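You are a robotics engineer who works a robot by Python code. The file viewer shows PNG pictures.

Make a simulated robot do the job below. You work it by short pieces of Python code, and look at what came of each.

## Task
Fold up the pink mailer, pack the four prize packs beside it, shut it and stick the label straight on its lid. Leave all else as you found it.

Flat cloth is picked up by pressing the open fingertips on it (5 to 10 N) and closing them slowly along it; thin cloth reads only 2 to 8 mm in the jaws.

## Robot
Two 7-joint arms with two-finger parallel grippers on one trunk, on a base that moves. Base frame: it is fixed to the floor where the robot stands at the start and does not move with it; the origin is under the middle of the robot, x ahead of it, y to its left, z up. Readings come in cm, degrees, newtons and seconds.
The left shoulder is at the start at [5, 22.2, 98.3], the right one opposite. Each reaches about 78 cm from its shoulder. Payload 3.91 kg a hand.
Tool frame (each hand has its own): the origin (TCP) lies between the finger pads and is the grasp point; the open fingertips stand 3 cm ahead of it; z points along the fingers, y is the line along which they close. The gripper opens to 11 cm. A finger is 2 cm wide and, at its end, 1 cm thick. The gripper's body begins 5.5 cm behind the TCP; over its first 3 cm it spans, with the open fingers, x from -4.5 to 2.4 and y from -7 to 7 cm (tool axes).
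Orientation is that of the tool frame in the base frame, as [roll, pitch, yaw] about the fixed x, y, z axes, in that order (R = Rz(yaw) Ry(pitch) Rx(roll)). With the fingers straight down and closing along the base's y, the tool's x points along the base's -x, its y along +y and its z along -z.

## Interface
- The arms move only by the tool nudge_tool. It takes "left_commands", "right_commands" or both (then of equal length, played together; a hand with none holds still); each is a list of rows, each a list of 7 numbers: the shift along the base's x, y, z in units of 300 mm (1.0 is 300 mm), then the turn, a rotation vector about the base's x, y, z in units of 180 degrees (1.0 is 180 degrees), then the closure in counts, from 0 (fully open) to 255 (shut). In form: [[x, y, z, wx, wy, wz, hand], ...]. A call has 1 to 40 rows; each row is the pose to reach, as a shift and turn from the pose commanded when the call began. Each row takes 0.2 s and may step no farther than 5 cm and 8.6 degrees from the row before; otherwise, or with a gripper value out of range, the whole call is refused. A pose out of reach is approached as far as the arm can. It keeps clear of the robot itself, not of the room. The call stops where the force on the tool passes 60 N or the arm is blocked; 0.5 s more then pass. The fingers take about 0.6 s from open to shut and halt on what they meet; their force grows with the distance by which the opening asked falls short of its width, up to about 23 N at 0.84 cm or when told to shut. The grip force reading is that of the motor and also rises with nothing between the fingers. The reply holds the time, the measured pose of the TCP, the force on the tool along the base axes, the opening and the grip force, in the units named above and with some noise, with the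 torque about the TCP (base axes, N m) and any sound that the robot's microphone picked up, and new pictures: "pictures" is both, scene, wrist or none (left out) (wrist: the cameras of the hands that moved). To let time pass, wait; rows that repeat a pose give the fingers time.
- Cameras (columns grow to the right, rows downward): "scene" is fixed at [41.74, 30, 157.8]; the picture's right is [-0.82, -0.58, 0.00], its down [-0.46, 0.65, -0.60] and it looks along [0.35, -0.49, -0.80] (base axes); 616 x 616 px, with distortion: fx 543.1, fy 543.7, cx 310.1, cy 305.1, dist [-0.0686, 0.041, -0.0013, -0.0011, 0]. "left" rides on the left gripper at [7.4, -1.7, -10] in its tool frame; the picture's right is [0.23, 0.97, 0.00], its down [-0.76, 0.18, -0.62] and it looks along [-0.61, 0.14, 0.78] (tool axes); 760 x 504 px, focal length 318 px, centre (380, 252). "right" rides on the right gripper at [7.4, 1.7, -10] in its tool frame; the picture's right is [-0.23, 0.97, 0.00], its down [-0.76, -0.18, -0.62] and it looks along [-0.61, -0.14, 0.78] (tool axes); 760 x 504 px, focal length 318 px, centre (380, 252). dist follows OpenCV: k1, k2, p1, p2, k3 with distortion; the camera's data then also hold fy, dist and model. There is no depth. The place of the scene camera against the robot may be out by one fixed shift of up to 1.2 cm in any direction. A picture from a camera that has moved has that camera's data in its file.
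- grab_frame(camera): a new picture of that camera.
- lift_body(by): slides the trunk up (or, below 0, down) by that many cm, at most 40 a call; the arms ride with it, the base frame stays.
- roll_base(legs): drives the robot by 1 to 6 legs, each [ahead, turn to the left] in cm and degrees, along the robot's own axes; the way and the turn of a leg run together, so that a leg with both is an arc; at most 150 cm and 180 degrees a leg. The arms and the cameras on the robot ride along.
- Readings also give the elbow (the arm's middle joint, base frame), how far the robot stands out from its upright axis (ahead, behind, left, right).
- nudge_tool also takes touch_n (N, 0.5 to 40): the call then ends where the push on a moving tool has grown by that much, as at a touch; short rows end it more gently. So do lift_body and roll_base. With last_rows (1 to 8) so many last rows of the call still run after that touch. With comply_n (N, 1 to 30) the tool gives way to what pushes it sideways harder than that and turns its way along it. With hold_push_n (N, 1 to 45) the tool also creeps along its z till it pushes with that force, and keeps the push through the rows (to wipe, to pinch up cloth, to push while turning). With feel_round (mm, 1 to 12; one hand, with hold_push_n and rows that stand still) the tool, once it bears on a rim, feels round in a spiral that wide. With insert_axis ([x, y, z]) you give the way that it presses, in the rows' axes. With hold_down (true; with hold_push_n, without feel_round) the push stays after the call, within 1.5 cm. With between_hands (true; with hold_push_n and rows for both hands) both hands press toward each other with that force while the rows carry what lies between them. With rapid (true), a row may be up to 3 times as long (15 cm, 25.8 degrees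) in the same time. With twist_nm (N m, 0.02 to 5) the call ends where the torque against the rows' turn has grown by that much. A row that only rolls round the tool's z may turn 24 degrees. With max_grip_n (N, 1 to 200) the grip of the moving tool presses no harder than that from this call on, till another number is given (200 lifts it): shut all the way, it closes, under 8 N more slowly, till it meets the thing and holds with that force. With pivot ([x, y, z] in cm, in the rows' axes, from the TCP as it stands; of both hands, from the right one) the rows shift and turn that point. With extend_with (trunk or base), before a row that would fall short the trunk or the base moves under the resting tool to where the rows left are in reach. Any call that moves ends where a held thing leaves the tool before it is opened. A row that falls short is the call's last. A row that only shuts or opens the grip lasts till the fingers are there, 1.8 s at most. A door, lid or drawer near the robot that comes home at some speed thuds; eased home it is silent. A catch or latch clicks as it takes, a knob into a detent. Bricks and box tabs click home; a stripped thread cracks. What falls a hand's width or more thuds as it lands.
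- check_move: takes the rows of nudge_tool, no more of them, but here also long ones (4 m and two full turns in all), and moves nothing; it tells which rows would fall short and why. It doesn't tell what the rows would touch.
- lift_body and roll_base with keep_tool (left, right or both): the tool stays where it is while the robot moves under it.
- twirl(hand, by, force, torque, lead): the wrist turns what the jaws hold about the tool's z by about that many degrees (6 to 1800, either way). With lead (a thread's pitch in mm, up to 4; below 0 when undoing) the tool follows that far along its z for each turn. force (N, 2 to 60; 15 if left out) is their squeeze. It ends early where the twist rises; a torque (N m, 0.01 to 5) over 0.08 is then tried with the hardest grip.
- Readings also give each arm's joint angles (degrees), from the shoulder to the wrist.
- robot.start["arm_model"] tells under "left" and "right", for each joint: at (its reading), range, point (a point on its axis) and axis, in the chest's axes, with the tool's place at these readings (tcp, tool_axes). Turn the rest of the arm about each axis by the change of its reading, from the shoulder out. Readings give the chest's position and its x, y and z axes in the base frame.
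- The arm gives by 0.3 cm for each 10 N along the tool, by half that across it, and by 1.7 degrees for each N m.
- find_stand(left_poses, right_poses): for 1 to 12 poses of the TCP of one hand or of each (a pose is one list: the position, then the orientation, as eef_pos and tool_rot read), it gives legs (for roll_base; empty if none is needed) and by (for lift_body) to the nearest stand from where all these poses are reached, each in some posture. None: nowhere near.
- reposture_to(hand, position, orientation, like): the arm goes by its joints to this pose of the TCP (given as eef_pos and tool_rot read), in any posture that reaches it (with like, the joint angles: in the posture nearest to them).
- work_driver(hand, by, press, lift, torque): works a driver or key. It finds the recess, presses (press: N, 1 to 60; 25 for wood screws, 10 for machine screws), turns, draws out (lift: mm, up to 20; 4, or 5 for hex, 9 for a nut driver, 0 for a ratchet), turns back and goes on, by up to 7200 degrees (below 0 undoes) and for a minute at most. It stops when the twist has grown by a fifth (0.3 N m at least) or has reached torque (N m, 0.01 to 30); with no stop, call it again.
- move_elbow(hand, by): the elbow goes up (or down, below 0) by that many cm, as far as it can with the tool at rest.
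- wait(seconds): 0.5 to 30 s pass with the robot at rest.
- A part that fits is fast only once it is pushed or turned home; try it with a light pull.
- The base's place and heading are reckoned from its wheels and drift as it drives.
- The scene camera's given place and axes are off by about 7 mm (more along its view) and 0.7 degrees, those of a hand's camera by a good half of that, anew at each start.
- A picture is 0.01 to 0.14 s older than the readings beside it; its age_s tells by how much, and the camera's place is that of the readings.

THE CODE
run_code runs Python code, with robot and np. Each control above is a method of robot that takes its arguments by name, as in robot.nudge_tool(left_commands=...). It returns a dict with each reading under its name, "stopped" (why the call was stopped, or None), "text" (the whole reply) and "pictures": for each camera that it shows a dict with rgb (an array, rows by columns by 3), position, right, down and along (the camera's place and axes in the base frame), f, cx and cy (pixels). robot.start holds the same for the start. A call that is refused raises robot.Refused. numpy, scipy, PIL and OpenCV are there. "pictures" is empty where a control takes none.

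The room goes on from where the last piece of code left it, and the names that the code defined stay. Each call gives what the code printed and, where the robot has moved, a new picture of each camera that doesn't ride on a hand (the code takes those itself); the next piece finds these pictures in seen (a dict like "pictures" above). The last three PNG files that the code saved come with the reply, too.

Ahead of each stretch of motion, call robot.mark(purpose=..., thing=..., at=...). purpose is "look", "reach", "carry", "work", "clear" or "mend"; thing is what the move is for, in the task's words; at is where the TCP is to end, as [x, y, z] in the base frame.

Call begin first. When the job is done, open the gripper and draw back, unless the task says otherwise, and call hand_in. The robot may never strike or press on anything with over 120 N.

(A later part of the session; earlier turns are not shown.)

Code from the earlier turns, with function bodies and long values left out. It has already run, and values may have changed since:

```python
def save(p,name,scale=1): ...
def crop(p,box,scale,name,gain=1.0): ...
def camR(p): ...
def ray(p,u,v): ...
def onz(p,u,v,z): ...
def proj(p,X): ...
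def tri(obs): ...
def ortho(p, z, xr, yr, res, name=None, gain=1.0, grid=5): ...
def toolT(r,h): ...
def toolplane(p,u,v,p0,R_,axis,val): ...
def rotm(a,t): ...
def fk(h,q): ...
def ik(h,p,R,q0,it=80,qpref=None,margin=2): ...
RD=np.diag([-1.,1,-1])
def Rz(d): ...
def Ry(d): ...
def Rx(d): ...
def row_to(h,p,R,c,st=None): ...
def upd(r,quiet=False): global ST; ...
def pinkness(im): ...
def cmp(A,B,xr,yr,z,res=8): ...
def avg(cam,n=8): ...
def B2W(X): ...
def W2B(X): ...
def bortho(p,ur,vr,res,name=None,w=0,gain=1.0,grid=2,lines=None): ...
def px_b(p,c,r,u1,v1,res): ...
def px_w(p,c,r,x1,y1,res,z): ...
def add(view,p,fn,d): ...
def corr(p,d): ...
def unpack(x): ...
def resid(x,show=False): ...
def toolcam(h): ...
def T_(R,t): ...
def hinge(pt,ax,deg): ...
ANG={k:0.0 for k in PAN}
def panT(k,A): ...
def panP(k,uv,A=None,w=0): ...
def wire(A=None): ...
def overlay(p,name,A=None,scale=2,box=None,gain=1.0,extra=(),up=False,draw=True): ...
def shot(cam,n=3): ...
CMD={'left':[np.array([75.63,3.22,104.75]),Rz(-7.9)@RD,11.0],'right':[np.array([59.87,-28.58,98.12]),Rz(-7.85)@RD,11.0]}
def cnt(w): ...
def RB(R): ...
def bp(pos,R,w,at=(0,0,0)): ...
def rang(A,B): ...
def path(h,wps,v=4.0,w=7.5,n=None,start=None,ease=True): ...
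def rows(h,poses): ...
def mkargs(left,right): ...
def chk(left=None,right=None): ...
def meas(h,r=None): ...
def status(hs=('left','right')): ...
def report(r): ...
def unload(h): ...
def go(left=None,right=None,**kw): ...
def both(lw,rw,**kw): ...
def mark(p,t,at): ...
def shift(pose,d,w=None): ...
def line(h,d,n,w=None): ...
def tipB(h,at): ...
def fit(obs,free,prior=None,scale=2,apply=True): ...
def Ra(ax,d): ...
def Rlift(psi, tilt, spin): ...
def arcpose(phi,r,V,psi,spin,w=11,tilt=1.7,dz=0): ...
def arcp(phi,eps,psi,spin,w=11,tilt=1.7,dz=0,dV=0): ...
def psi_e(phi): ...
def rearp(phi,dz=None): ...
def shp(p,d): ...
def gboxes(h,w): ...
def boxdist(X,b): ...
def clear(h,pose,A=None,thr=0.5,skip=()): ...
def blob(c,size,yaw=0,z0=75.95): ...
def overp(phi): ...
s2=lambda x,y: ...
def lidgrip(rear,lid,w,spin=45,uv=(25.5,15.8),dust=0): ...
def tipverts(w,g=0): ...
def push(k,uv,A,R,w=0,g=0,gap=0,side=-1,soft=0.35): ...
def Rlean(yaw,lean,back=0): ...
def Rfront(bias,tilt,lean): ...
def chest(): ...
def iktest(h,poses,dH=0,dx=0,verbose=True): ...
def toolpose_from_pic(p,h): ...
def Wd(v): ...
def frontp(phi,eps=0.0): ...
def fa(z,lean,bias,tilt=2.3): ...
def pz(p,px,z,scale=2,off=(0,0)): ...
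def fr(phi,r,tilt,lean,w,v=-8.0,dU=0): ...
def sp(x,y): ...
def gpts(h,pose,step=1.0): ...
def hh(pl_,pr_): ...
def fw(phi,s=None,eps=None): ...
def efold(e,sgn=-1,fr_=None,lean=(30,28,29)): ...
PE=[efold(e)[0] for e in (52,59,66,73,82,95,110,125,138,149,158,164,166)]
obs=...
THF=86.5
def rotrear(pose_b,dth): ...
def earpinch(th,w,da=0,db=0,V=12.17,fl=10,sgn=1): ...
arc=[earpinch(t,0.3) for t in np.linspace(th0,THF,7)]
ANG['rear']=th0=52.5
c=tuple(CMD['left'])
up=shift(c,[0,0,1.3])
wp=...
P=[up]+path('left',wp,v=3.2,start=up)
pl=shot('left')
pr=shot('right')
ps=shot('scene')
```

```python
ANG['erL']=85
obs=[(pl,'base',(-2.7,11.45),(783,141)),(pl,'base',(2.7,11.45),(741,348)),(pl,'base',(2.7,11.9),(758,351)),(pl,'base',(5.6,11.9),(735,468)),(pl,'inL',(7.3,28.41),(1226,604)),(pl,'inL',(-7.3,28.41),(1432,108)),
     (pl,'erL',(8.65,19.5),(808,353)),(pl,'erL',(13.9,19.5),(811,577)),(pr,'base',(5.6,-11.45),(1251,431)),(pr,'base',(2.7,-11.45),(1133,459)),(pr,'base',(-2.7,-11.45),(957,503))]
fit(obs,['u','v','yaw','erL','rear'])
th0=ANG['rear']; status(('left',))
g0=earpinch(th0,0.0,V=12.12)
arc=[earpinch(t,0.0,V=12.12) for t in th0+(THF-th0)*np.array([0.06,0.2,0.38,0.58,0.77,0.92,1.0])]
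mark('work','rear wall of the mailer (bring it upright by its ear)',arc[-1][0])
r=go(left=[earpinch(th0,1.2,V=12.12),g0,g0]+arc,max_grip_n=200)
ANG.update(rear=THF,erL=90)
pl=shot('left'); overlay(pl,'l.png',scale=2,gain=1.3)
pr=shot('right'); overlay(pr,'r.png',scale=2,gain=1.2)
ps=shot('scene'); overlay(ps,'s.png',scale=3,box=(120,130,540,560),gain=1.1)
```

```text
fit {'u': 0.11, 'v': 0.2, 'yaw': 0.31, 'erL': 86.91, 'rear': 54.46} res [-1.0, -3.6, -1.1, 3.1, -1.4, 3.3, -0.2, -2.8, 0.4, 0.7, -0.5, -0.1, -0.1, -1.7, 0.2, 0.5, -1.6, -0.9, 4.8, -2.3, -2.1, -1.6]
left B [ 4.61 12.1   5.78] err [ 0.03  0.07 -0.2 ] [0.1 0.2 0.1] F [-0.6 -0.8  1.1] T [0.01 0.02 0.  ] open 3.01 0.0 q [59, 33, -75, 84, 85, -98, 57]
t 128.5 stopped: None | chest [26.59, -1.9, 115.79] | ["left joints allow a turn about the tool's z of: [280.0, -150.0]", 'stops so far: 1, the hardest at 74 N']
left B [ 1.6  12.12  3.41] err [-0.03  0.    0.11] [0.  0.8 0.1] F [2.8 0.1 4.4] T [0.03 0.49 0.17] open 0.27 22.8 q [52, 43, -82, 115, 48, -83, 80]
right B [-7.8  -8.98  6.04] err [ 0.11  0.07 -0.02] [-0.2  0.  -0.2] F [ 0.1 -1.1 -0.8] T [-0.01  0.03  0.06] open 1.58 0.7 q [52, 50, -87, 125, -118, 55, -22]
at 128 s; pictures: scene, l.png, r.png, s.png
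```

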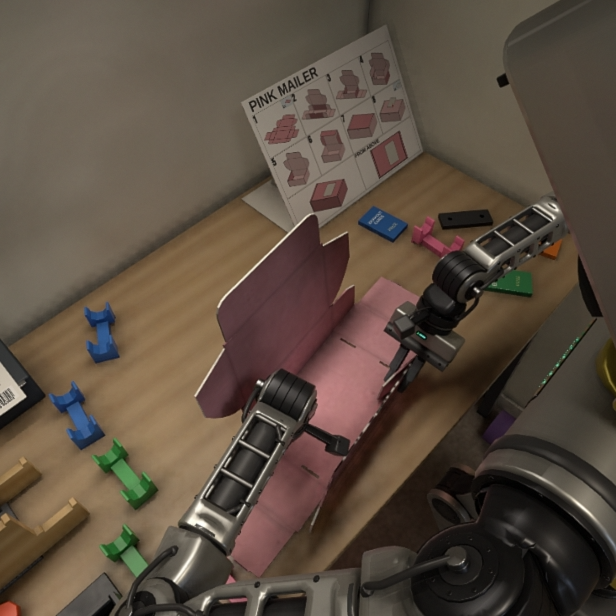

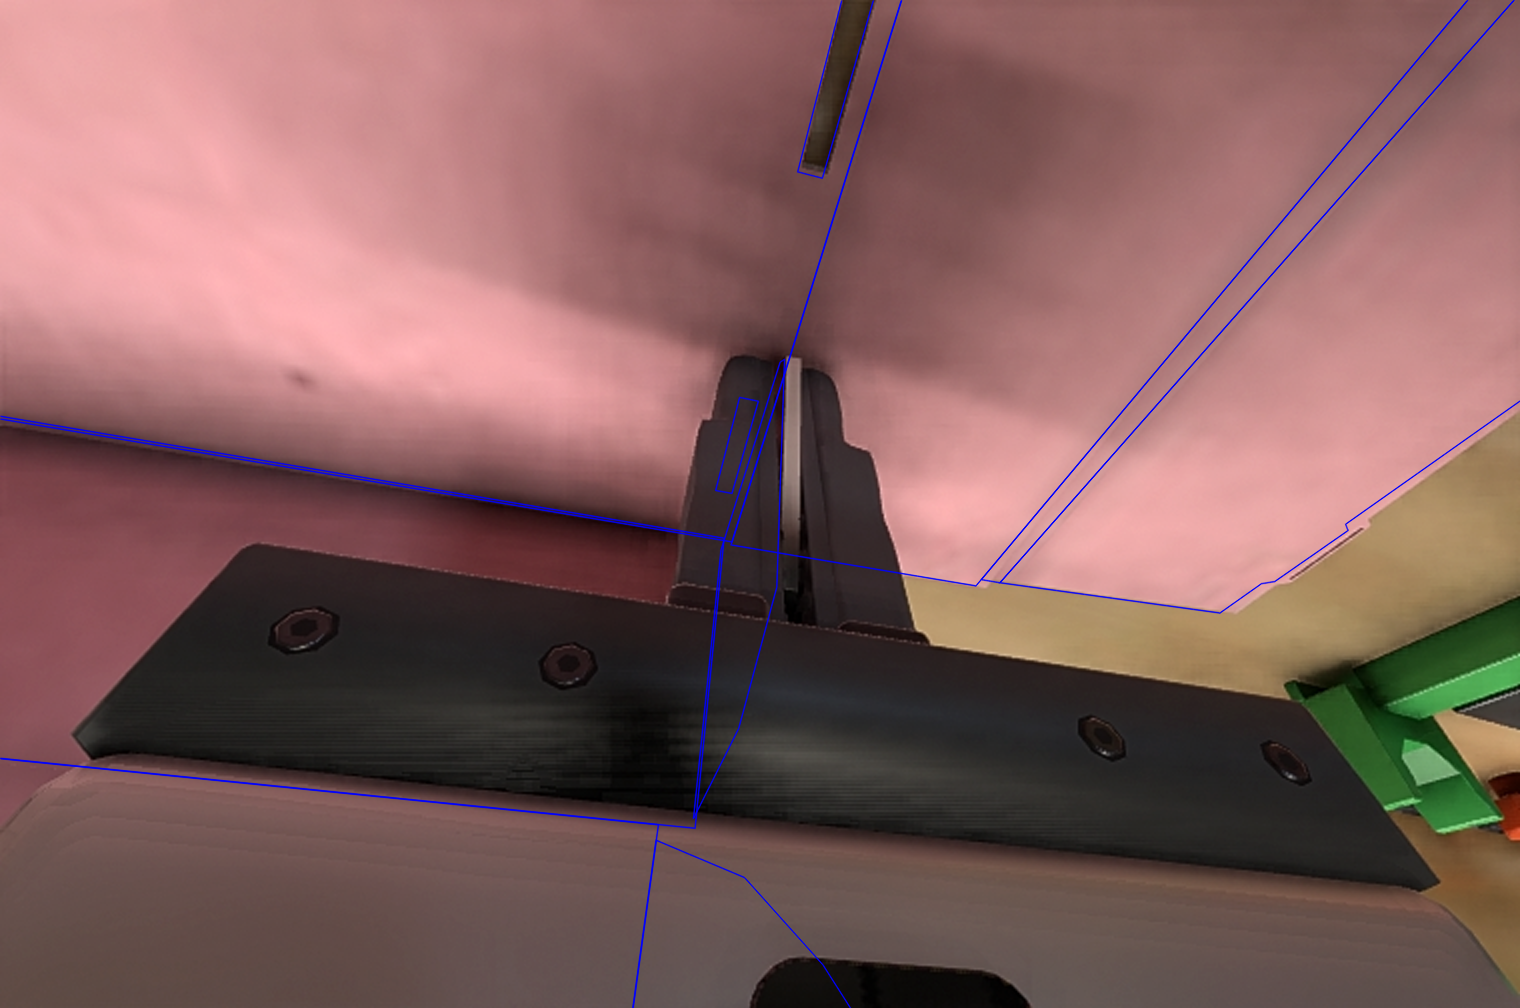

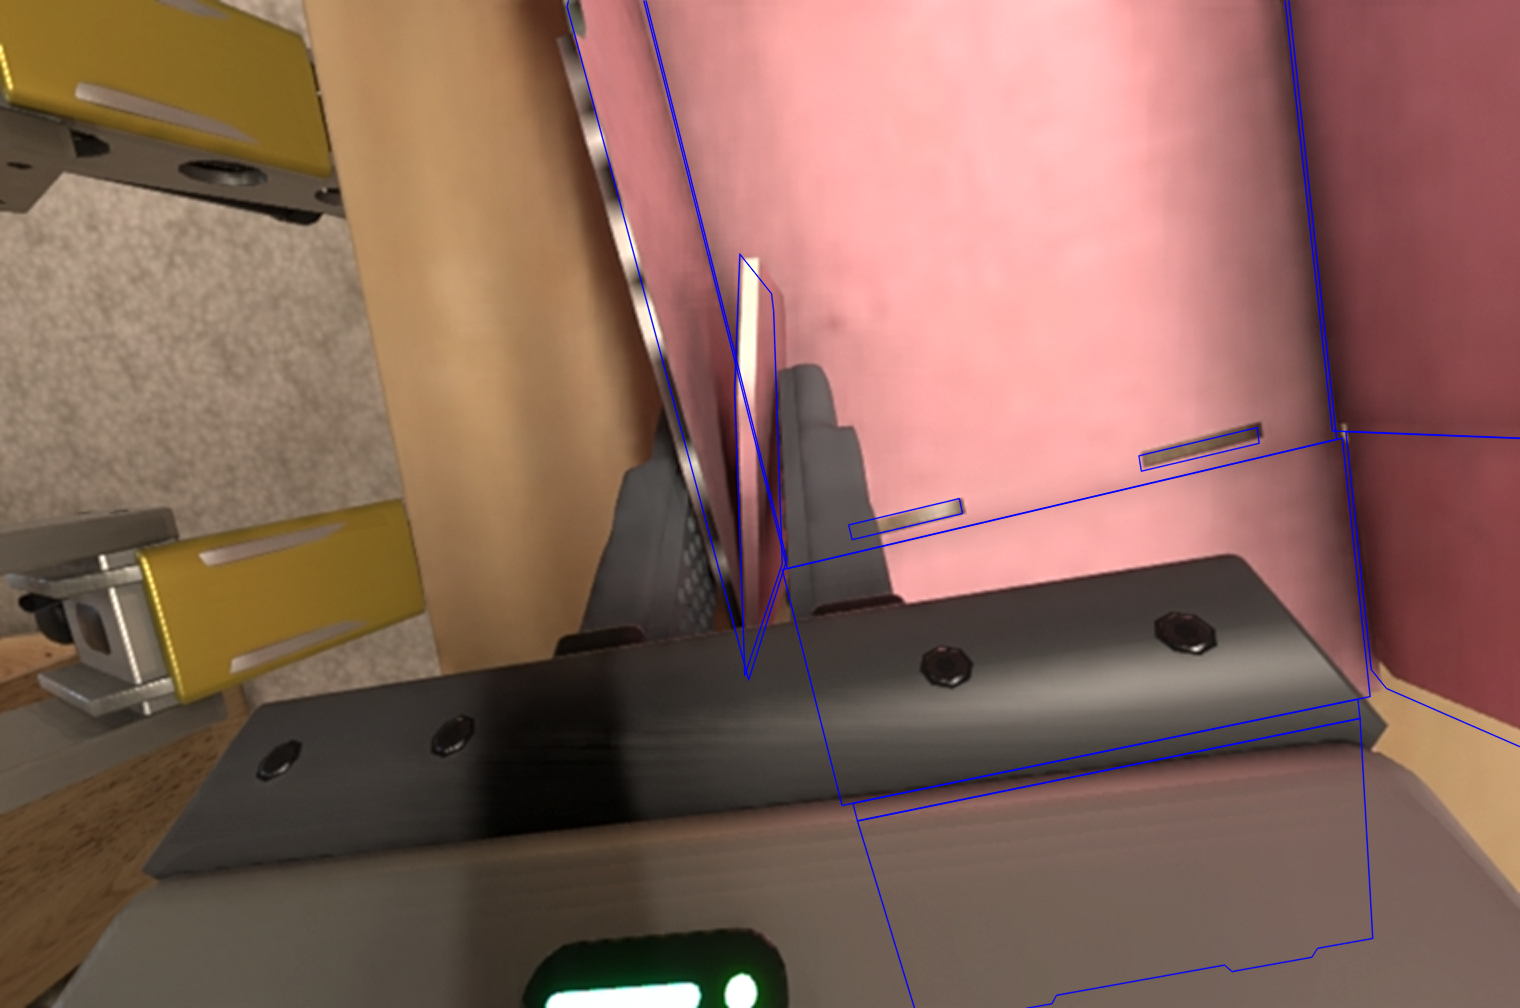

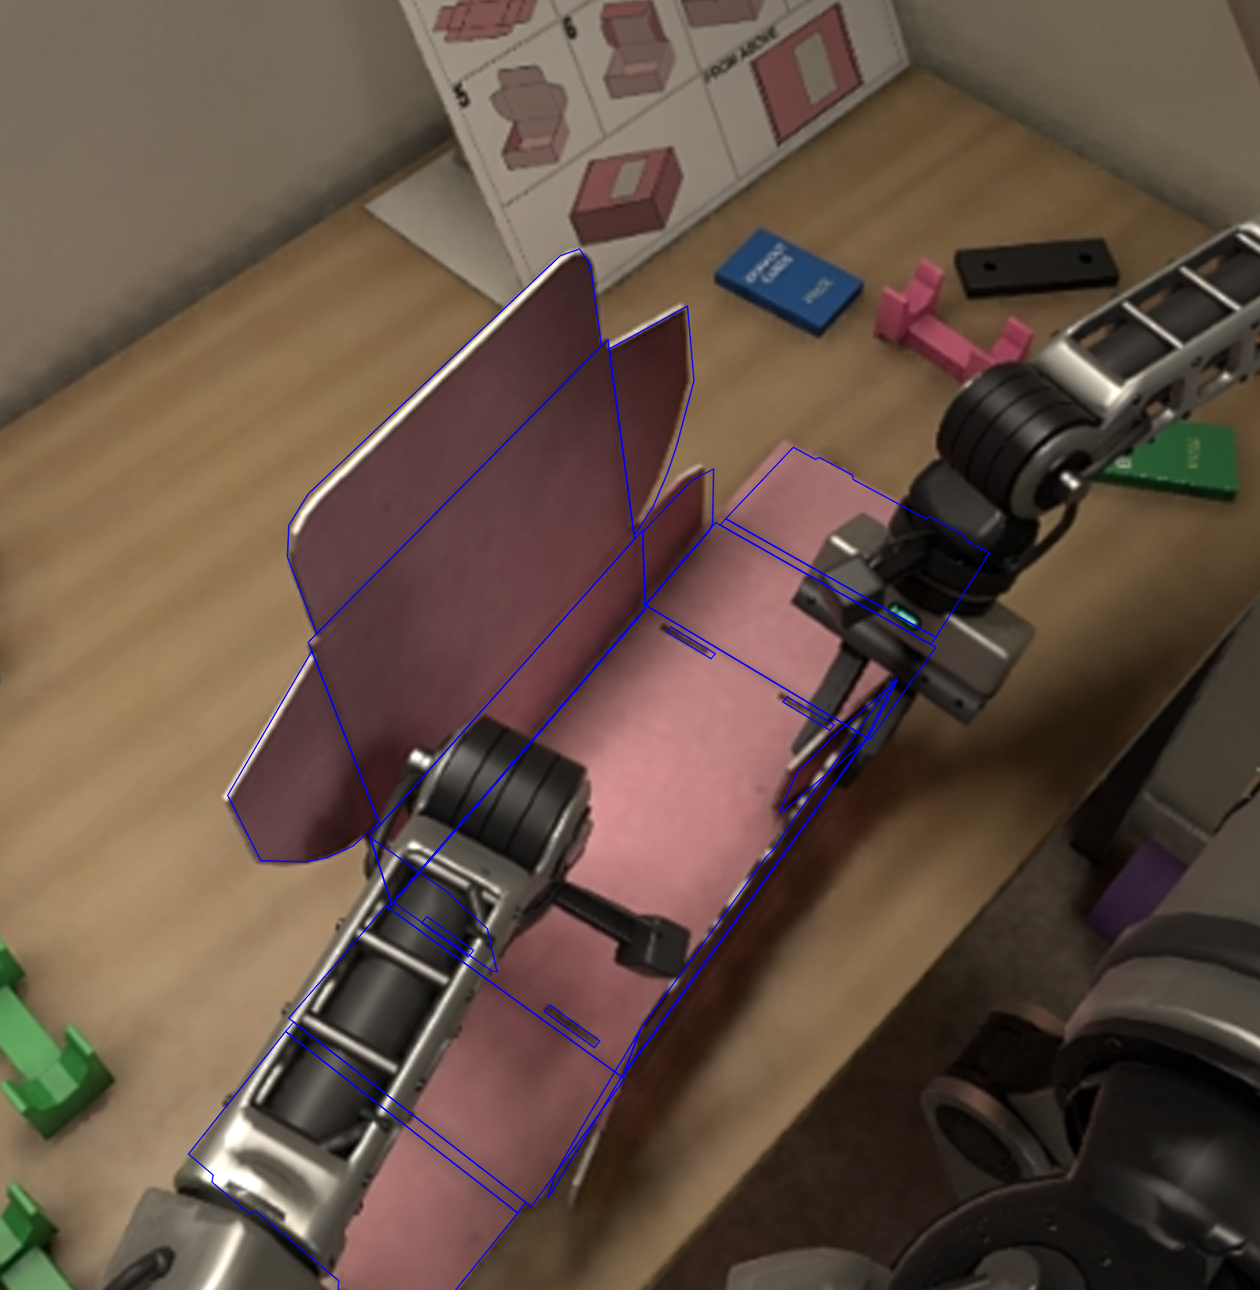

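```python
obs=[(pr,'base',(5.6,-11.45),(1261,422)),(pr,'base',(2.7,-11.45),(1141,452)),(pr,'base',(-2.7,-11.45),(963,497)),(pl,'base',(-2.7,11.45),(803,169)),(pl,'base',(-2.7,11.9),(826,175)),(pl,'inL',(7.3,28.41),(1232,613)),
     (pr,'erR',(8.65,-19.5),(1394,675)),(ps,'erR',(13.9,-19.5),sp(704,468),3),(ps,'dustR',(28.07,-18.08),sp(685,306),3),(ps,'dustL',(28.07,18.08),sp(227,799),3)]
fit(obs,['u','v','yaw','rear','lid'])
def Rside(lean,tilt=0,yaw=0):
    "fingers close along V, camera toward the robot; lean>0: top to the right; tilt>0: top toward the robot"
    return Rx(lean)@Ry(-tilt)@Rz(yaw)@RD
def erfold(e,rear=None):
    A=dict(ANG,erR=e,efR=90); 
    if rear: A['rear']=rear
    R=Rside(np.interp(e,[0,60,110,165],[38,36,28,22]),np.interp(e,[0,50,110,165],[-4,0,10,18]),np.interp(e,[0,165],[0,0]))
    uv=(7.85+np.interp(e,[0,90,165],[3.0,3.2,3.6]),-12.05-np.interp(e,[0,45,90,165],[6.0,5.8,5.3,5.4]))
    return push('erR',uv,A,R,w=0,g=0,soft=0.25),A
for e in (0,10,20,40,60,80,100,120,135,150,160,165):
    q,A=erfold(e); print(e,W2B(q[0]).round(1),hh(CMD['left'],q),clear('right',q,A,thr=0.8))
q0=erfold(0)[0]
wp=[bp([-7.0,-8.6,6.5],Rfront(2,4,29),3.2,at=(0,0,3)),bp([-5.5,-12.0,9.8],Rfront(14,2,30),3.0,at=(0,0,3)),bp([0,-19.5,8.5],Rside(33,0,-45),0.5,at=(0,0,3)),bp([6.5,-22.3,4.5],Rside(37,-2,-12),0,at=(0,0,3)),shift(q0,[0.9,-3.0,0.2]),shift(q0,[0.7,0,0])]
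P=path('right',wp,v=3.6,w=8.0)
for i,q in enumerate(P): print(W2B(q[0]).round(1),clear('right',q,dict(ANG,efR=90 if i>2 else 165),thr=0.8))
chk(right=P+[erfold(e)[0] for e in (0,20,40,60,80,100,120,135,150,165)]); o=iktest('right',P[::3]+[P[-1],erfold(90)[0],erfold(165)[0]])
```

```text
fit {'u': 0.16, 'v': 0.1, 'yaw': 0.42, 'rear': 85.37, 'lid': -1.58} res [-1.7, -0.1, 5.5, -2.0, -0.7, -1.1, -0.2, -0.5, 0.7, -0.4, -3.7, -0.3, 1.6, 2.8, 0.6, -0.4, -0.4, 0.1, 0.2, 0.2]
0 [  9.4 -20.    5.1] (24.8, 'f+') f+/erR:0.1 f+b/erR:0.0 f-/erR:0.1 f-b/erR:0.3
10 [  8.3 -20.2   5. ] (24.9, 'f+') f+/erR:0.1 f+b/erR:0.2 f-/erR:0.3 f-b/erR:0.7
20 [  7.3 -20.    5. ] (24.7, 'f+') f+/erR:0.1 f+b/erR:0.4 f-/erR:0.4
40 [  5.4 -19.1   5.2] (23.7, 'f+') body/dustR:0.7 f+/erR:0.1 f+b/erR:0.7 f-/erR:0.6
60 [  4.1 -17.5   5.4] (22.1, 'f+') body/dustR:0.6 f+/erR:0.2 f-/erR:0.8
80 [  3.2 -15.6   5.6] (20.1, 'body') f+/erR:0.1
100 [  2.1 -13.5   5.7] (17.6, 'body') f+/erR:0.1
120 [  2.  -11.6   5.7] (15.2, 'body') f+/erR:0.2 f-/erR:0.8
135 [  2.7 -10.3   5.8] (13.7, 'body') f+/erR:0.1 f-/erR:0.6
150 [ 3.6 -9.3  5.8] (12.4, 'body') f+/erR:0.1 f-/erR:0.5
160 [ 4.4 -8.7  5.8] (11.7, 'body') f+/erR:0.1 f-/erR:0.4
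165 [ 4.8 -8.4  5.8] (11.3, 'body') f+/erR:0.1 f-/erR:0.3
[-7.7 -9.5  7.6] f-/front:0.4 f-b/front:0.4
[ -6.8 -10.6  10. ] f-/front:-0.3 f-/efR:0.2
[ -5.6 -12.8  12.2] 
[ -4.5 -14.8  12.3] 
[ -3.3 -16.9  12.1] 
[ -2.1 -18.8  11.8] 
[ -0.8 -20.4  11.3] 
[  0.5 -21.5  10.8] 
[  1.9 -22.5  10. ] 
[  3.4 -23.3   8.9] 
[  5.  -23.9   7.8] 
[  6.9 -24.1   6.8] 
[  9.7 -23.5   5.6] 
[ 10.3 -21.9   5.2] 
[ 10.1 -20.    5.1] f+/erR:0.8 f+b/erR:0.7
check: right hand would fall short: row 14 (row 14: joint 7 at its end (1 is at the shoulder); short by 0.7 cm and 2.0 degrees; another posture of the arm reaches the last pose; with extend_with the robot looks for a place from which the rows are in reach)
([55, 51, -86, 126, -113, 56, -25], np.float64(0.0), np.float64(0.0), [-22, -44, 28])
([65, 56, -82, 117, -85, 64, -62], np.float64(0.0), np.float64(0.0), [-22, -46, 32])
([62, 60, -79, 107, -79, 63, -100], np.float64(0.0), np.float64(0.0), [-24, -47, 32])
([60, 55, -77, 91, -73, 66, -137], np.float64(0.0), np.float64(0.0), [-22, -46, 31])
([47, 34, -47, 65, -90, 85, -169], np.float64(0.2), np.float64(1.0), [-18, -38, 23])
([48, 31, -50, 66, -90, 82, -169], np.float64(0.2), np.float64(1.1), [-17, -37, 23])
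([36, 42, -54, 102, -106, 68, -143], np.float64(0.0), np.float64(0.0), [-23, -41, 22])
([40, 32, -61, 106, -132, 69, -124], np.float64(0.0), np.float64(0.0), [-20, -37, 20])
at 128 s; pictures: scene
```

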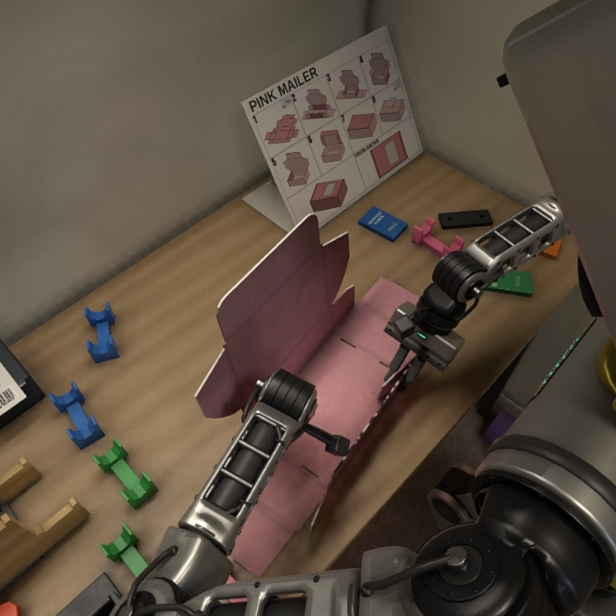

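```python
def erfold(e,rear=None):
    A=dict(ANG,erR=e,efR=90); 
    if rear: A['rear']=rear
    R=Rside(np.interp(e,[0,60,110,165],[40,37,28,22]),np.interp(e,[0,50,110,165],[-4,2,11,19]),np.interp(e,[0,90,165],[-28,-18,-8]))
    uv=(7.85+np.interp(e,[0,90,165],[2.8,3.2,3.6]),-12.05-np.interp(e,[0,45,90,165],[6.0,5.8,5.3,5.4]))
    return push('erR',uv,A,R,w=0,g=0,soft=0.25),A
for e in (0,10,20,40,60,80,100,120,135,150,160,165):
    q,A=erfold(e); print(e,W2B(q[0]).round(1),clear('right',q,A,thr=0.8,skip=('erR',)))
q0=erfold(0)[0]
c=tuple(CMD['right'])
wp=[shift(c,[0.2,-1.0,2.0],3.0),bp([-7.2,-10.6,8.9],Rfront(3,4,29),3.2,at=(0,0,3)),bp([-4.8,-14.0,9.9],Rfront(16,2,31),2.5,at=(0,0,3)),bp([0.8,-20.0,8.3],Rside(35,0,-52),0.5,at=(0,0,3)),bp([7.0,-22.3,4.3],Rside(39,-2,-33),0,at=(0,0,3)),shift(q0,[0.9,-3.0,0.2]),shift(q0,[0.8,0,0])]
P=path('right',wp,v=3.6,w=8.0)
for i,q in enumerate(P): print(W2B(q[0]).round(1),round(q[2],1),clear('right',q,dict(ANG,efR=90 if i>2 else 165),thr=0.8))
chk(right=P+[erfold(e)[0] for e in (0,20,40,60,80,100,120,135,150,165)]); o=iktest('right',P[::3]+[P[-1],erfold(90)[0],erfold(165)[0],bp([0,-25,0],Rside(0),7,at=(0,0,3)),bp([0,-25,0],Rside(15),7,at=(0,0,3)),bp([0,-12,14],Rside(0),7,at=(0,0,3))])
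```

```text
0 [  9.6 -19.7   5.1] 
10 [  8.5 -19.7   5.2] 
20 [  7.3 -19.6   5.2] 
40 [  5.1 -19.2   5. ] 
60 [  3.7 -17.7   5.1] 
80 [  3.  -15.7   5.4] body/dustR:0.6
100 [  2.6 -13.7   5.7] 
120 [  2.  -11.4   5.8] 
135 [  2.5 -10.1   5.8] 
150 [ 3.5 -9.1  5.8] 
160 [ 4.2 -8.6  5.7] 
165 [ 4.6 -8.4  5.8] 
[-8.  -9.8  7.4] 2.8 f-/front:0.7 f-b/front:0.7 f+/efR:0.8
[ -7.7 -11.2  10.3] 3.2 f-/front:0.4
[ -6.8 -12.9  11.9] 3.1 
[ -5.1 -14.8  12.4] 2.7 
[ -3.5 -16.7  12.4] 2.2 
[ -2.1 -18.8  12. ] 1.5 
[ -0.5 -20.6  11.3] 0.8 
[  1.4 -22.1  10.5] 0.4 
[  3.7 -23.3   8.9] 0.2 
[  6.3 -24.1   7. ] 0.0 
[  9.7 -23.5   5.7] 0.0 
[ 10.5 -21.5   5.2] 0.0 
[ 10.4 -19.7   5.1] 0.0 
check: every row is in reach
([54, 52, -86, 127, -115, 55, -23], np.float64(0.0), np.float64(0.0), [-22, -45, 28])
([65, 57, -83, 118, -85, 64, -56], np.float64(0.0), np.float64(0.0), [-22, -46, 32])
([62, 60, -79, 105, -76, 63, -95], np.float64(0.0), np.float64(0.0), [-24, -47, 32])
([59, 49, -76, 77, -68, 69, -138], np.float64(0.0), np.float64(0.0), [-20, -44, 29])
([60, 35, -76, 62, -68, 71, -147], np.float64(0.0), np.float64(0.0), [-15, -39, 27])
([60, 35, -76, 62, -68, 71, -147], np.float64(0.0), np.float64(0.0), [-15, -39, 27])
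([59, 49, -84, 102, -95, 49, -122], np.float64(0.0), np.float64(0.0), [-20, -44, 29])
([62, 37, -90, 107, -126, 53, -100], np.float64(0.0), np.float64(0.0), [-16, -40, 28])
([71, 50, -100, 103, -108, 69, -130], np.float64(0.0), np.float64(0.0), [-19, -44, 33])
([68, 56, -96, 99, -94, 59, -147], np.float64(0.0), np.float64(0.0), [-22, -46, 33])
([86, 33, -92, 111, -95, 87, -109], np.float64(0.0), np.float64(0.0), [-11, -38, 38])
at 128 s; pictures: scene
```

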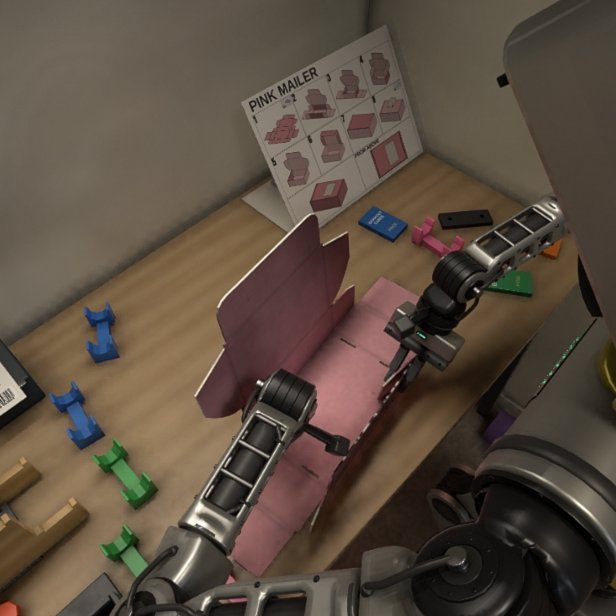

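```python
c=tuple(CMD['left']); mark('work','pink mailer (hold its base down)',c[0])
r=go(left=[c]*3,hold_push_n=14,insert_axis=[0,0,-1],hold_down=True)
c=tuple(CMD['right'])
wp=[shift(c,[0.2,-0.2,2.2],3.0),bp([-7.4,-8.4,8.9],Rfront(3,4,29),3.2,at=(0,0,3)),bp([-5.0,-13.0,10.0],Rfront(16,2,31),2.5,at=(0,0,3)),bp([0.8,-20.0,8.3],Rside(35,0,-52),0.5,at=(0,0,3)),bp([7.0,-22.3,4.3],Rside(39,-2,-33),0,at=(0,0,3)),shift(q0,[0.9,-3.0,0.2]),shift(q0,[0.8,0,0])]
P=path('right',wp,v=3.6,w=8.0)
mark('reach','rear right ear of the mailer',P[-1][0])
if chk(right=P):
    r=go(right=P); ANG['efR']=90
    pr=shot('right'); overlay(pr,'r.png',scale=2,gain=1.2)
    pl=shot('left'); overlay(pl,'l.png',scale=2,gain=1.3)
    ps=shot('scene'); overlay(ps,'s.png',scale=3,box=(120,130,540,560),gain=1.1)
```

```text
t 129.3 stopped: None | chest [26.38, -1.97, 115.84] | ["left joints allow a turn about the tool's z of: [280.0, -150.0]", 'stops so far: 1, the hardest at 74 N']
left B [ 1.51 12.09  3.2 ] err [-0.01  0.04  0.42] [ 0.   1.2 -0. ] F [ 1.3  2.8 14.1] T [0.04 0.84 0.08] open 0.27 22.7 q [52, 43, -82, 115, 49, -83, 79]
right B [-8.05 -9.01  6.05] err [ 0.09  0.07 -0.01] [-0.4 -0.2 -0.2] F [ 0.1 -0.6 -0.8] T [-0.03 -0.    0.04] open 1.57 1.0 q [52, 50, -87, 125, -118, 54, -22]
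check: every row is in reach
t 132.4 stopped: None | chest [26.38, -1.97, 115.86] | ["right joints allow a turn about the tool's z of: [350.0, -20.0]", 'stops so far: 1, the hardest at 74 N']
left B [ 1.44 12.05  3.4 ] err [-0.08  0.    0.62] [ 0.   1.1 -0.1] F [ 1.3  2.1 13.5] T [0.06 0.76 0.07] open 0.27 23.3 q [52, 43, -82, 115, 48, -83, 79]
right B [ 10.28 -19.57   5.02] err [-0.13  0.12 -0.1 ] [-0.2  0.2  0. ] F [-0.4  1.2  0.8] T [0.01 0.02 0.01] open 0.0 0.1 q [58, 34, -73, 62, -71, 72, -147]
at 132 s; pictures: scene, r.png, l.png, s.png
```

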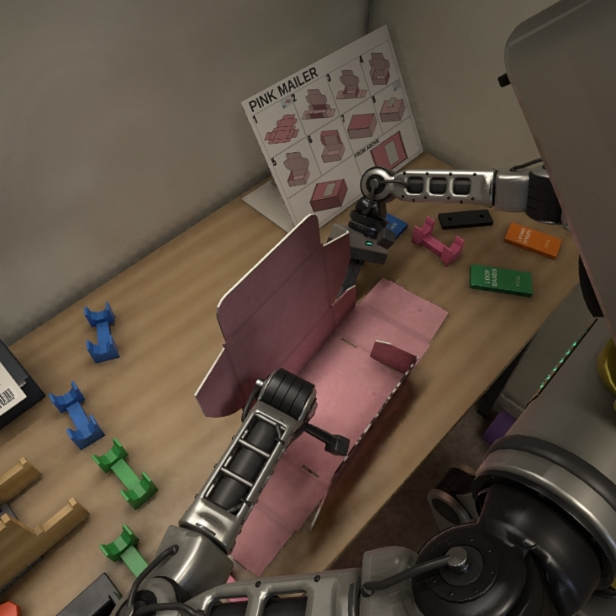

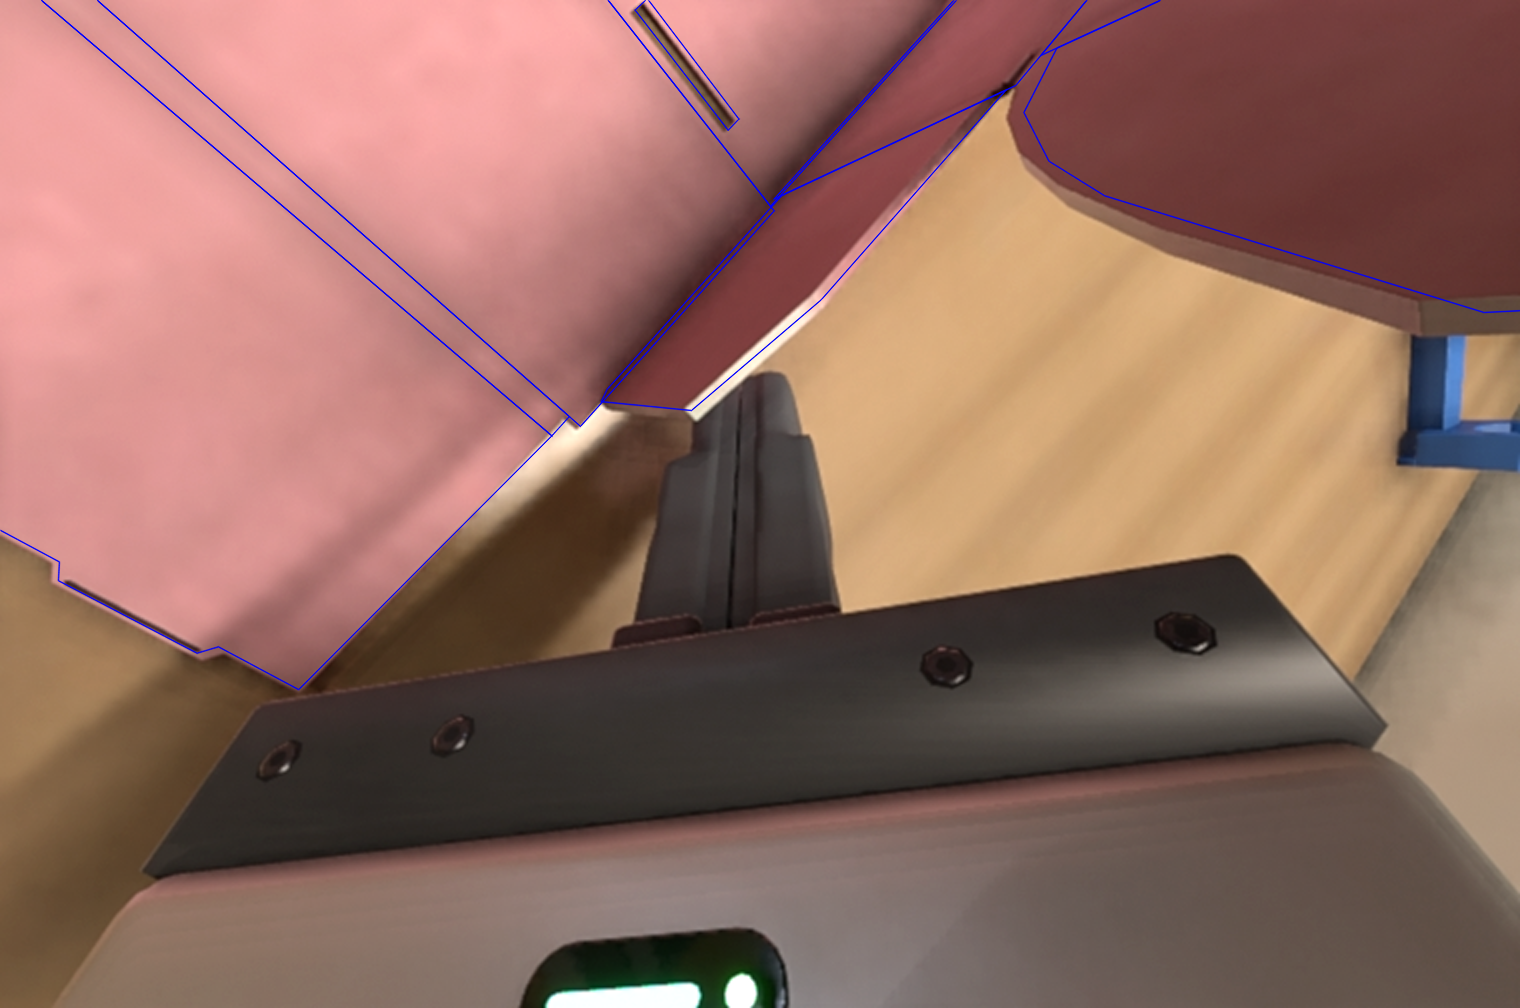

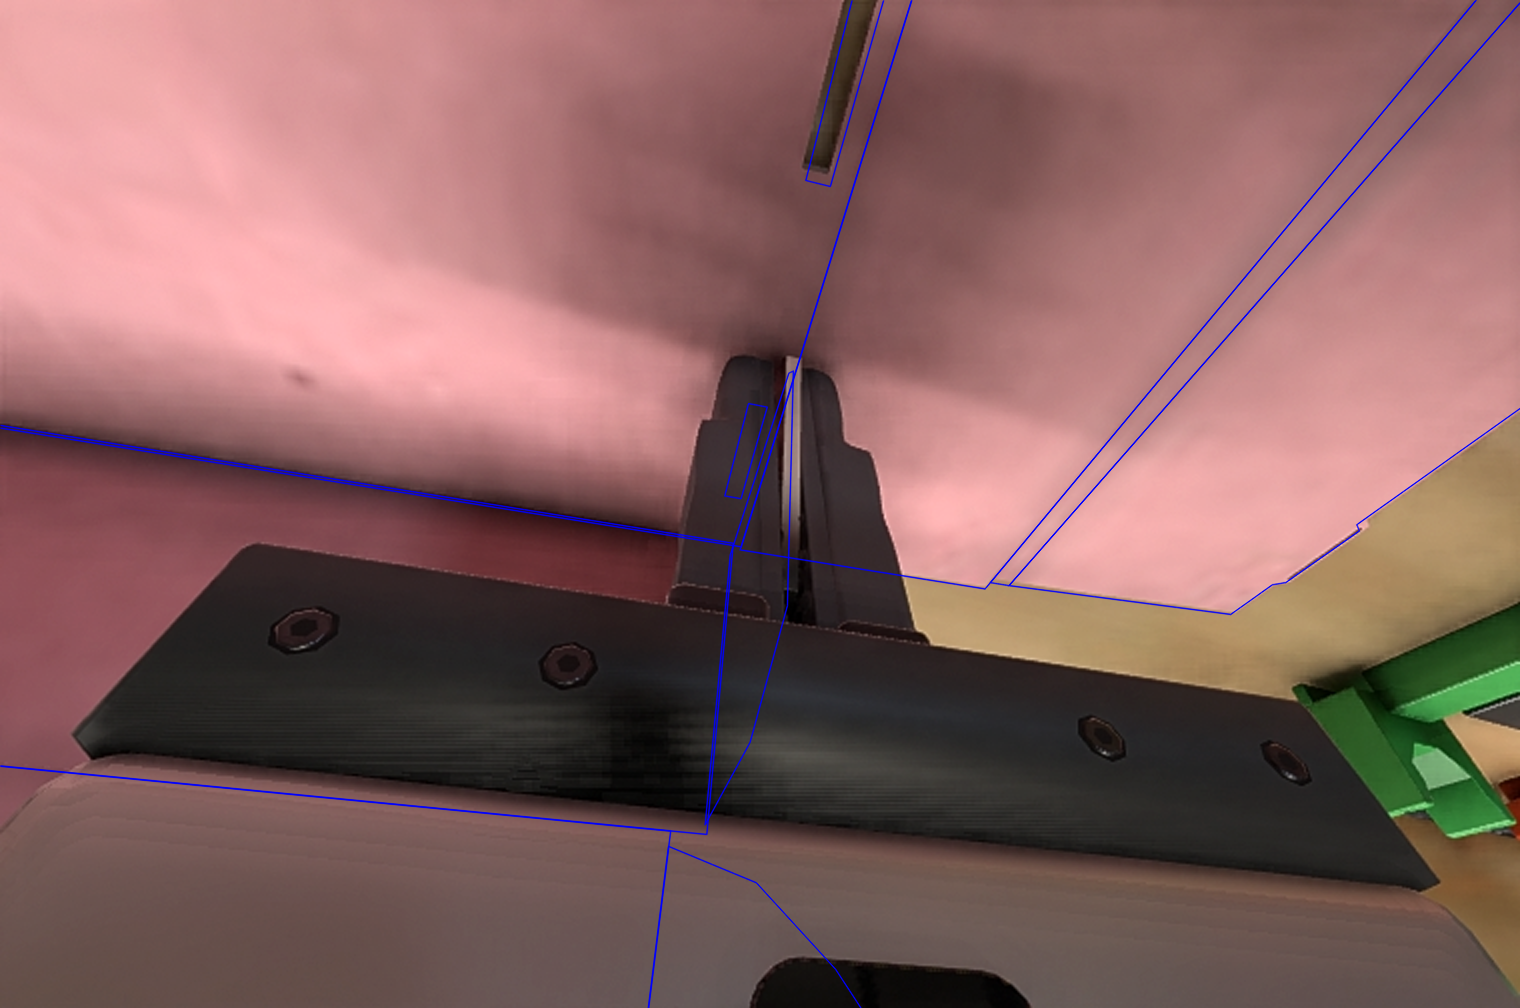

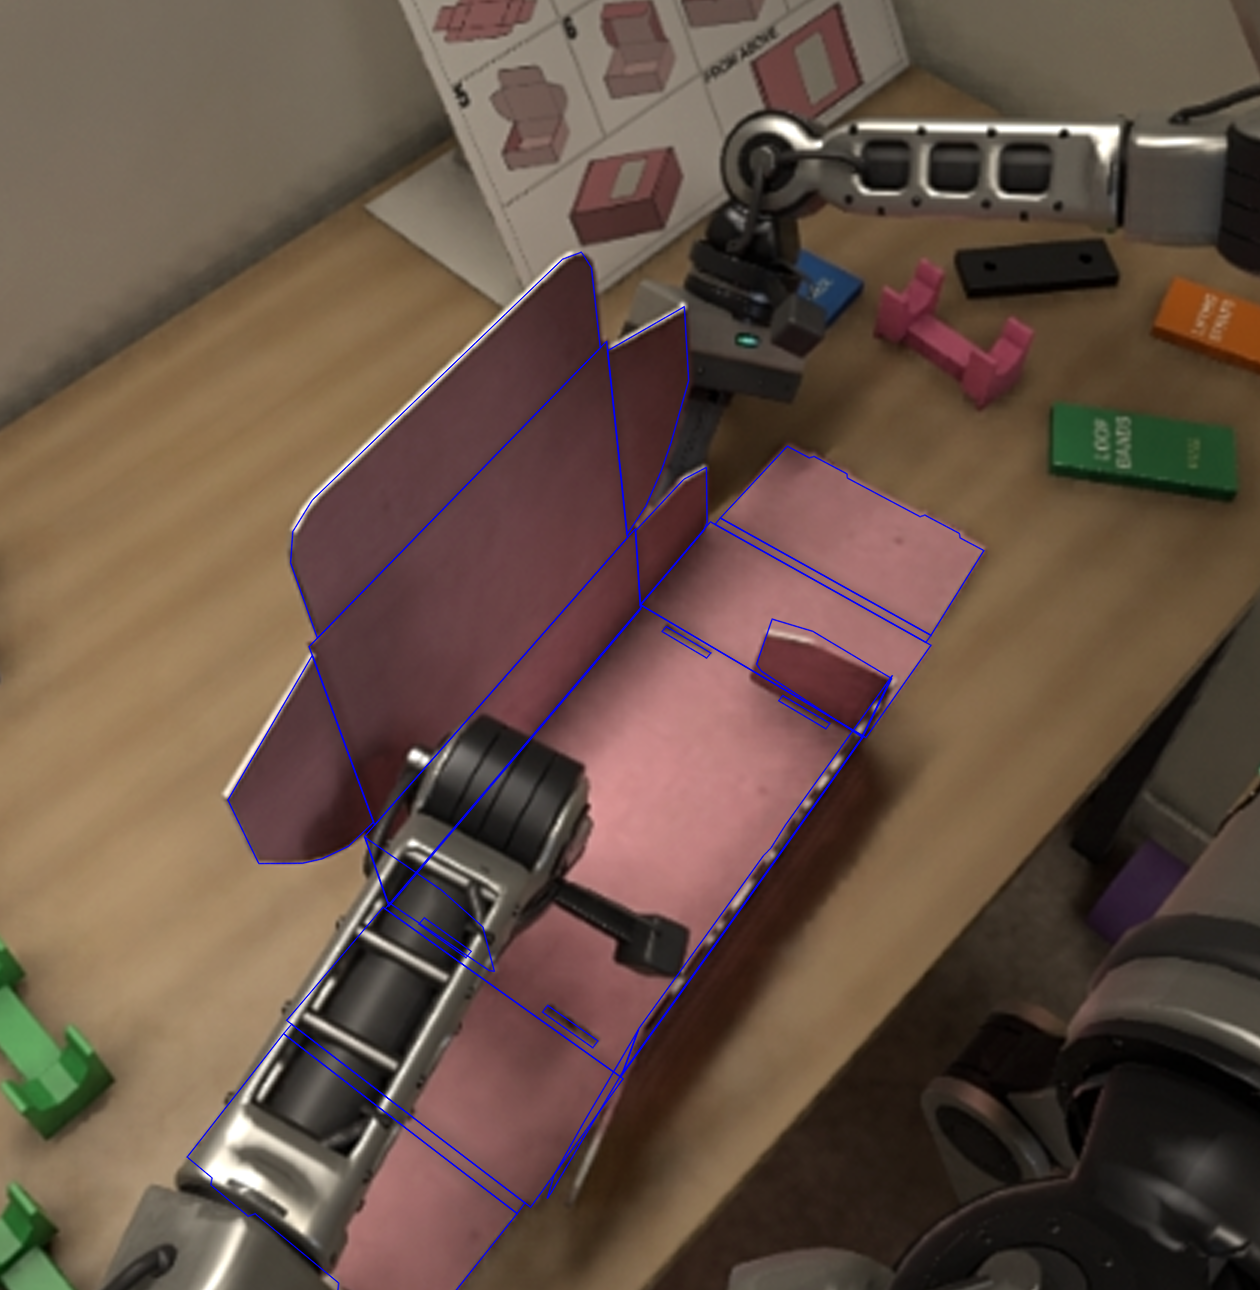

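```python
ANG['efR']=95
PE=[erfold(e)[0] for e in (0,14,29,44,59,74,89,104,118,131,143,153,158)]
mark('work','rear right ear of the mailer',PE[-1][0])
r=go(right=PE,touch_n=5)
ANG['erR']=158
pr=shot('right',2); overlay(pr,'r.png',scale=2,gain=1.3)
pl=shot('left',1); overlay(pl,'l.png',scale=2,gain=1.3)
```

```text
t 139.7 stopped: None | chest [26.49, -1.93, 115.94] | ["right joints allow a turn about the tool's z of: [310.0, -120.0]", 'stops so far: 1, the hardest at 74 N']
left B [ 1.42 12.    3.4 ] err [-0.1  -0.05  0.62] [-0.1  1.  -0.4] F [ 1.2  1.4 13.3] T [ 0.04  0.76 -0.02] open 0.27 23.0 q [52, 43, -82, 115, 48, -83, 79]
right B [ 4.12 -8.59  5.81] err [0.04 0.09 0.06] [-0.1 -0.3 -0.4] F [-0.3 -0.3  0.4] T [-0.01 -0.    0.03] open 0.0 0.1 q [57, 38, -85, 107, -126, 55, -103]
at 140 s; pictures: scene, r.png, l.png
```

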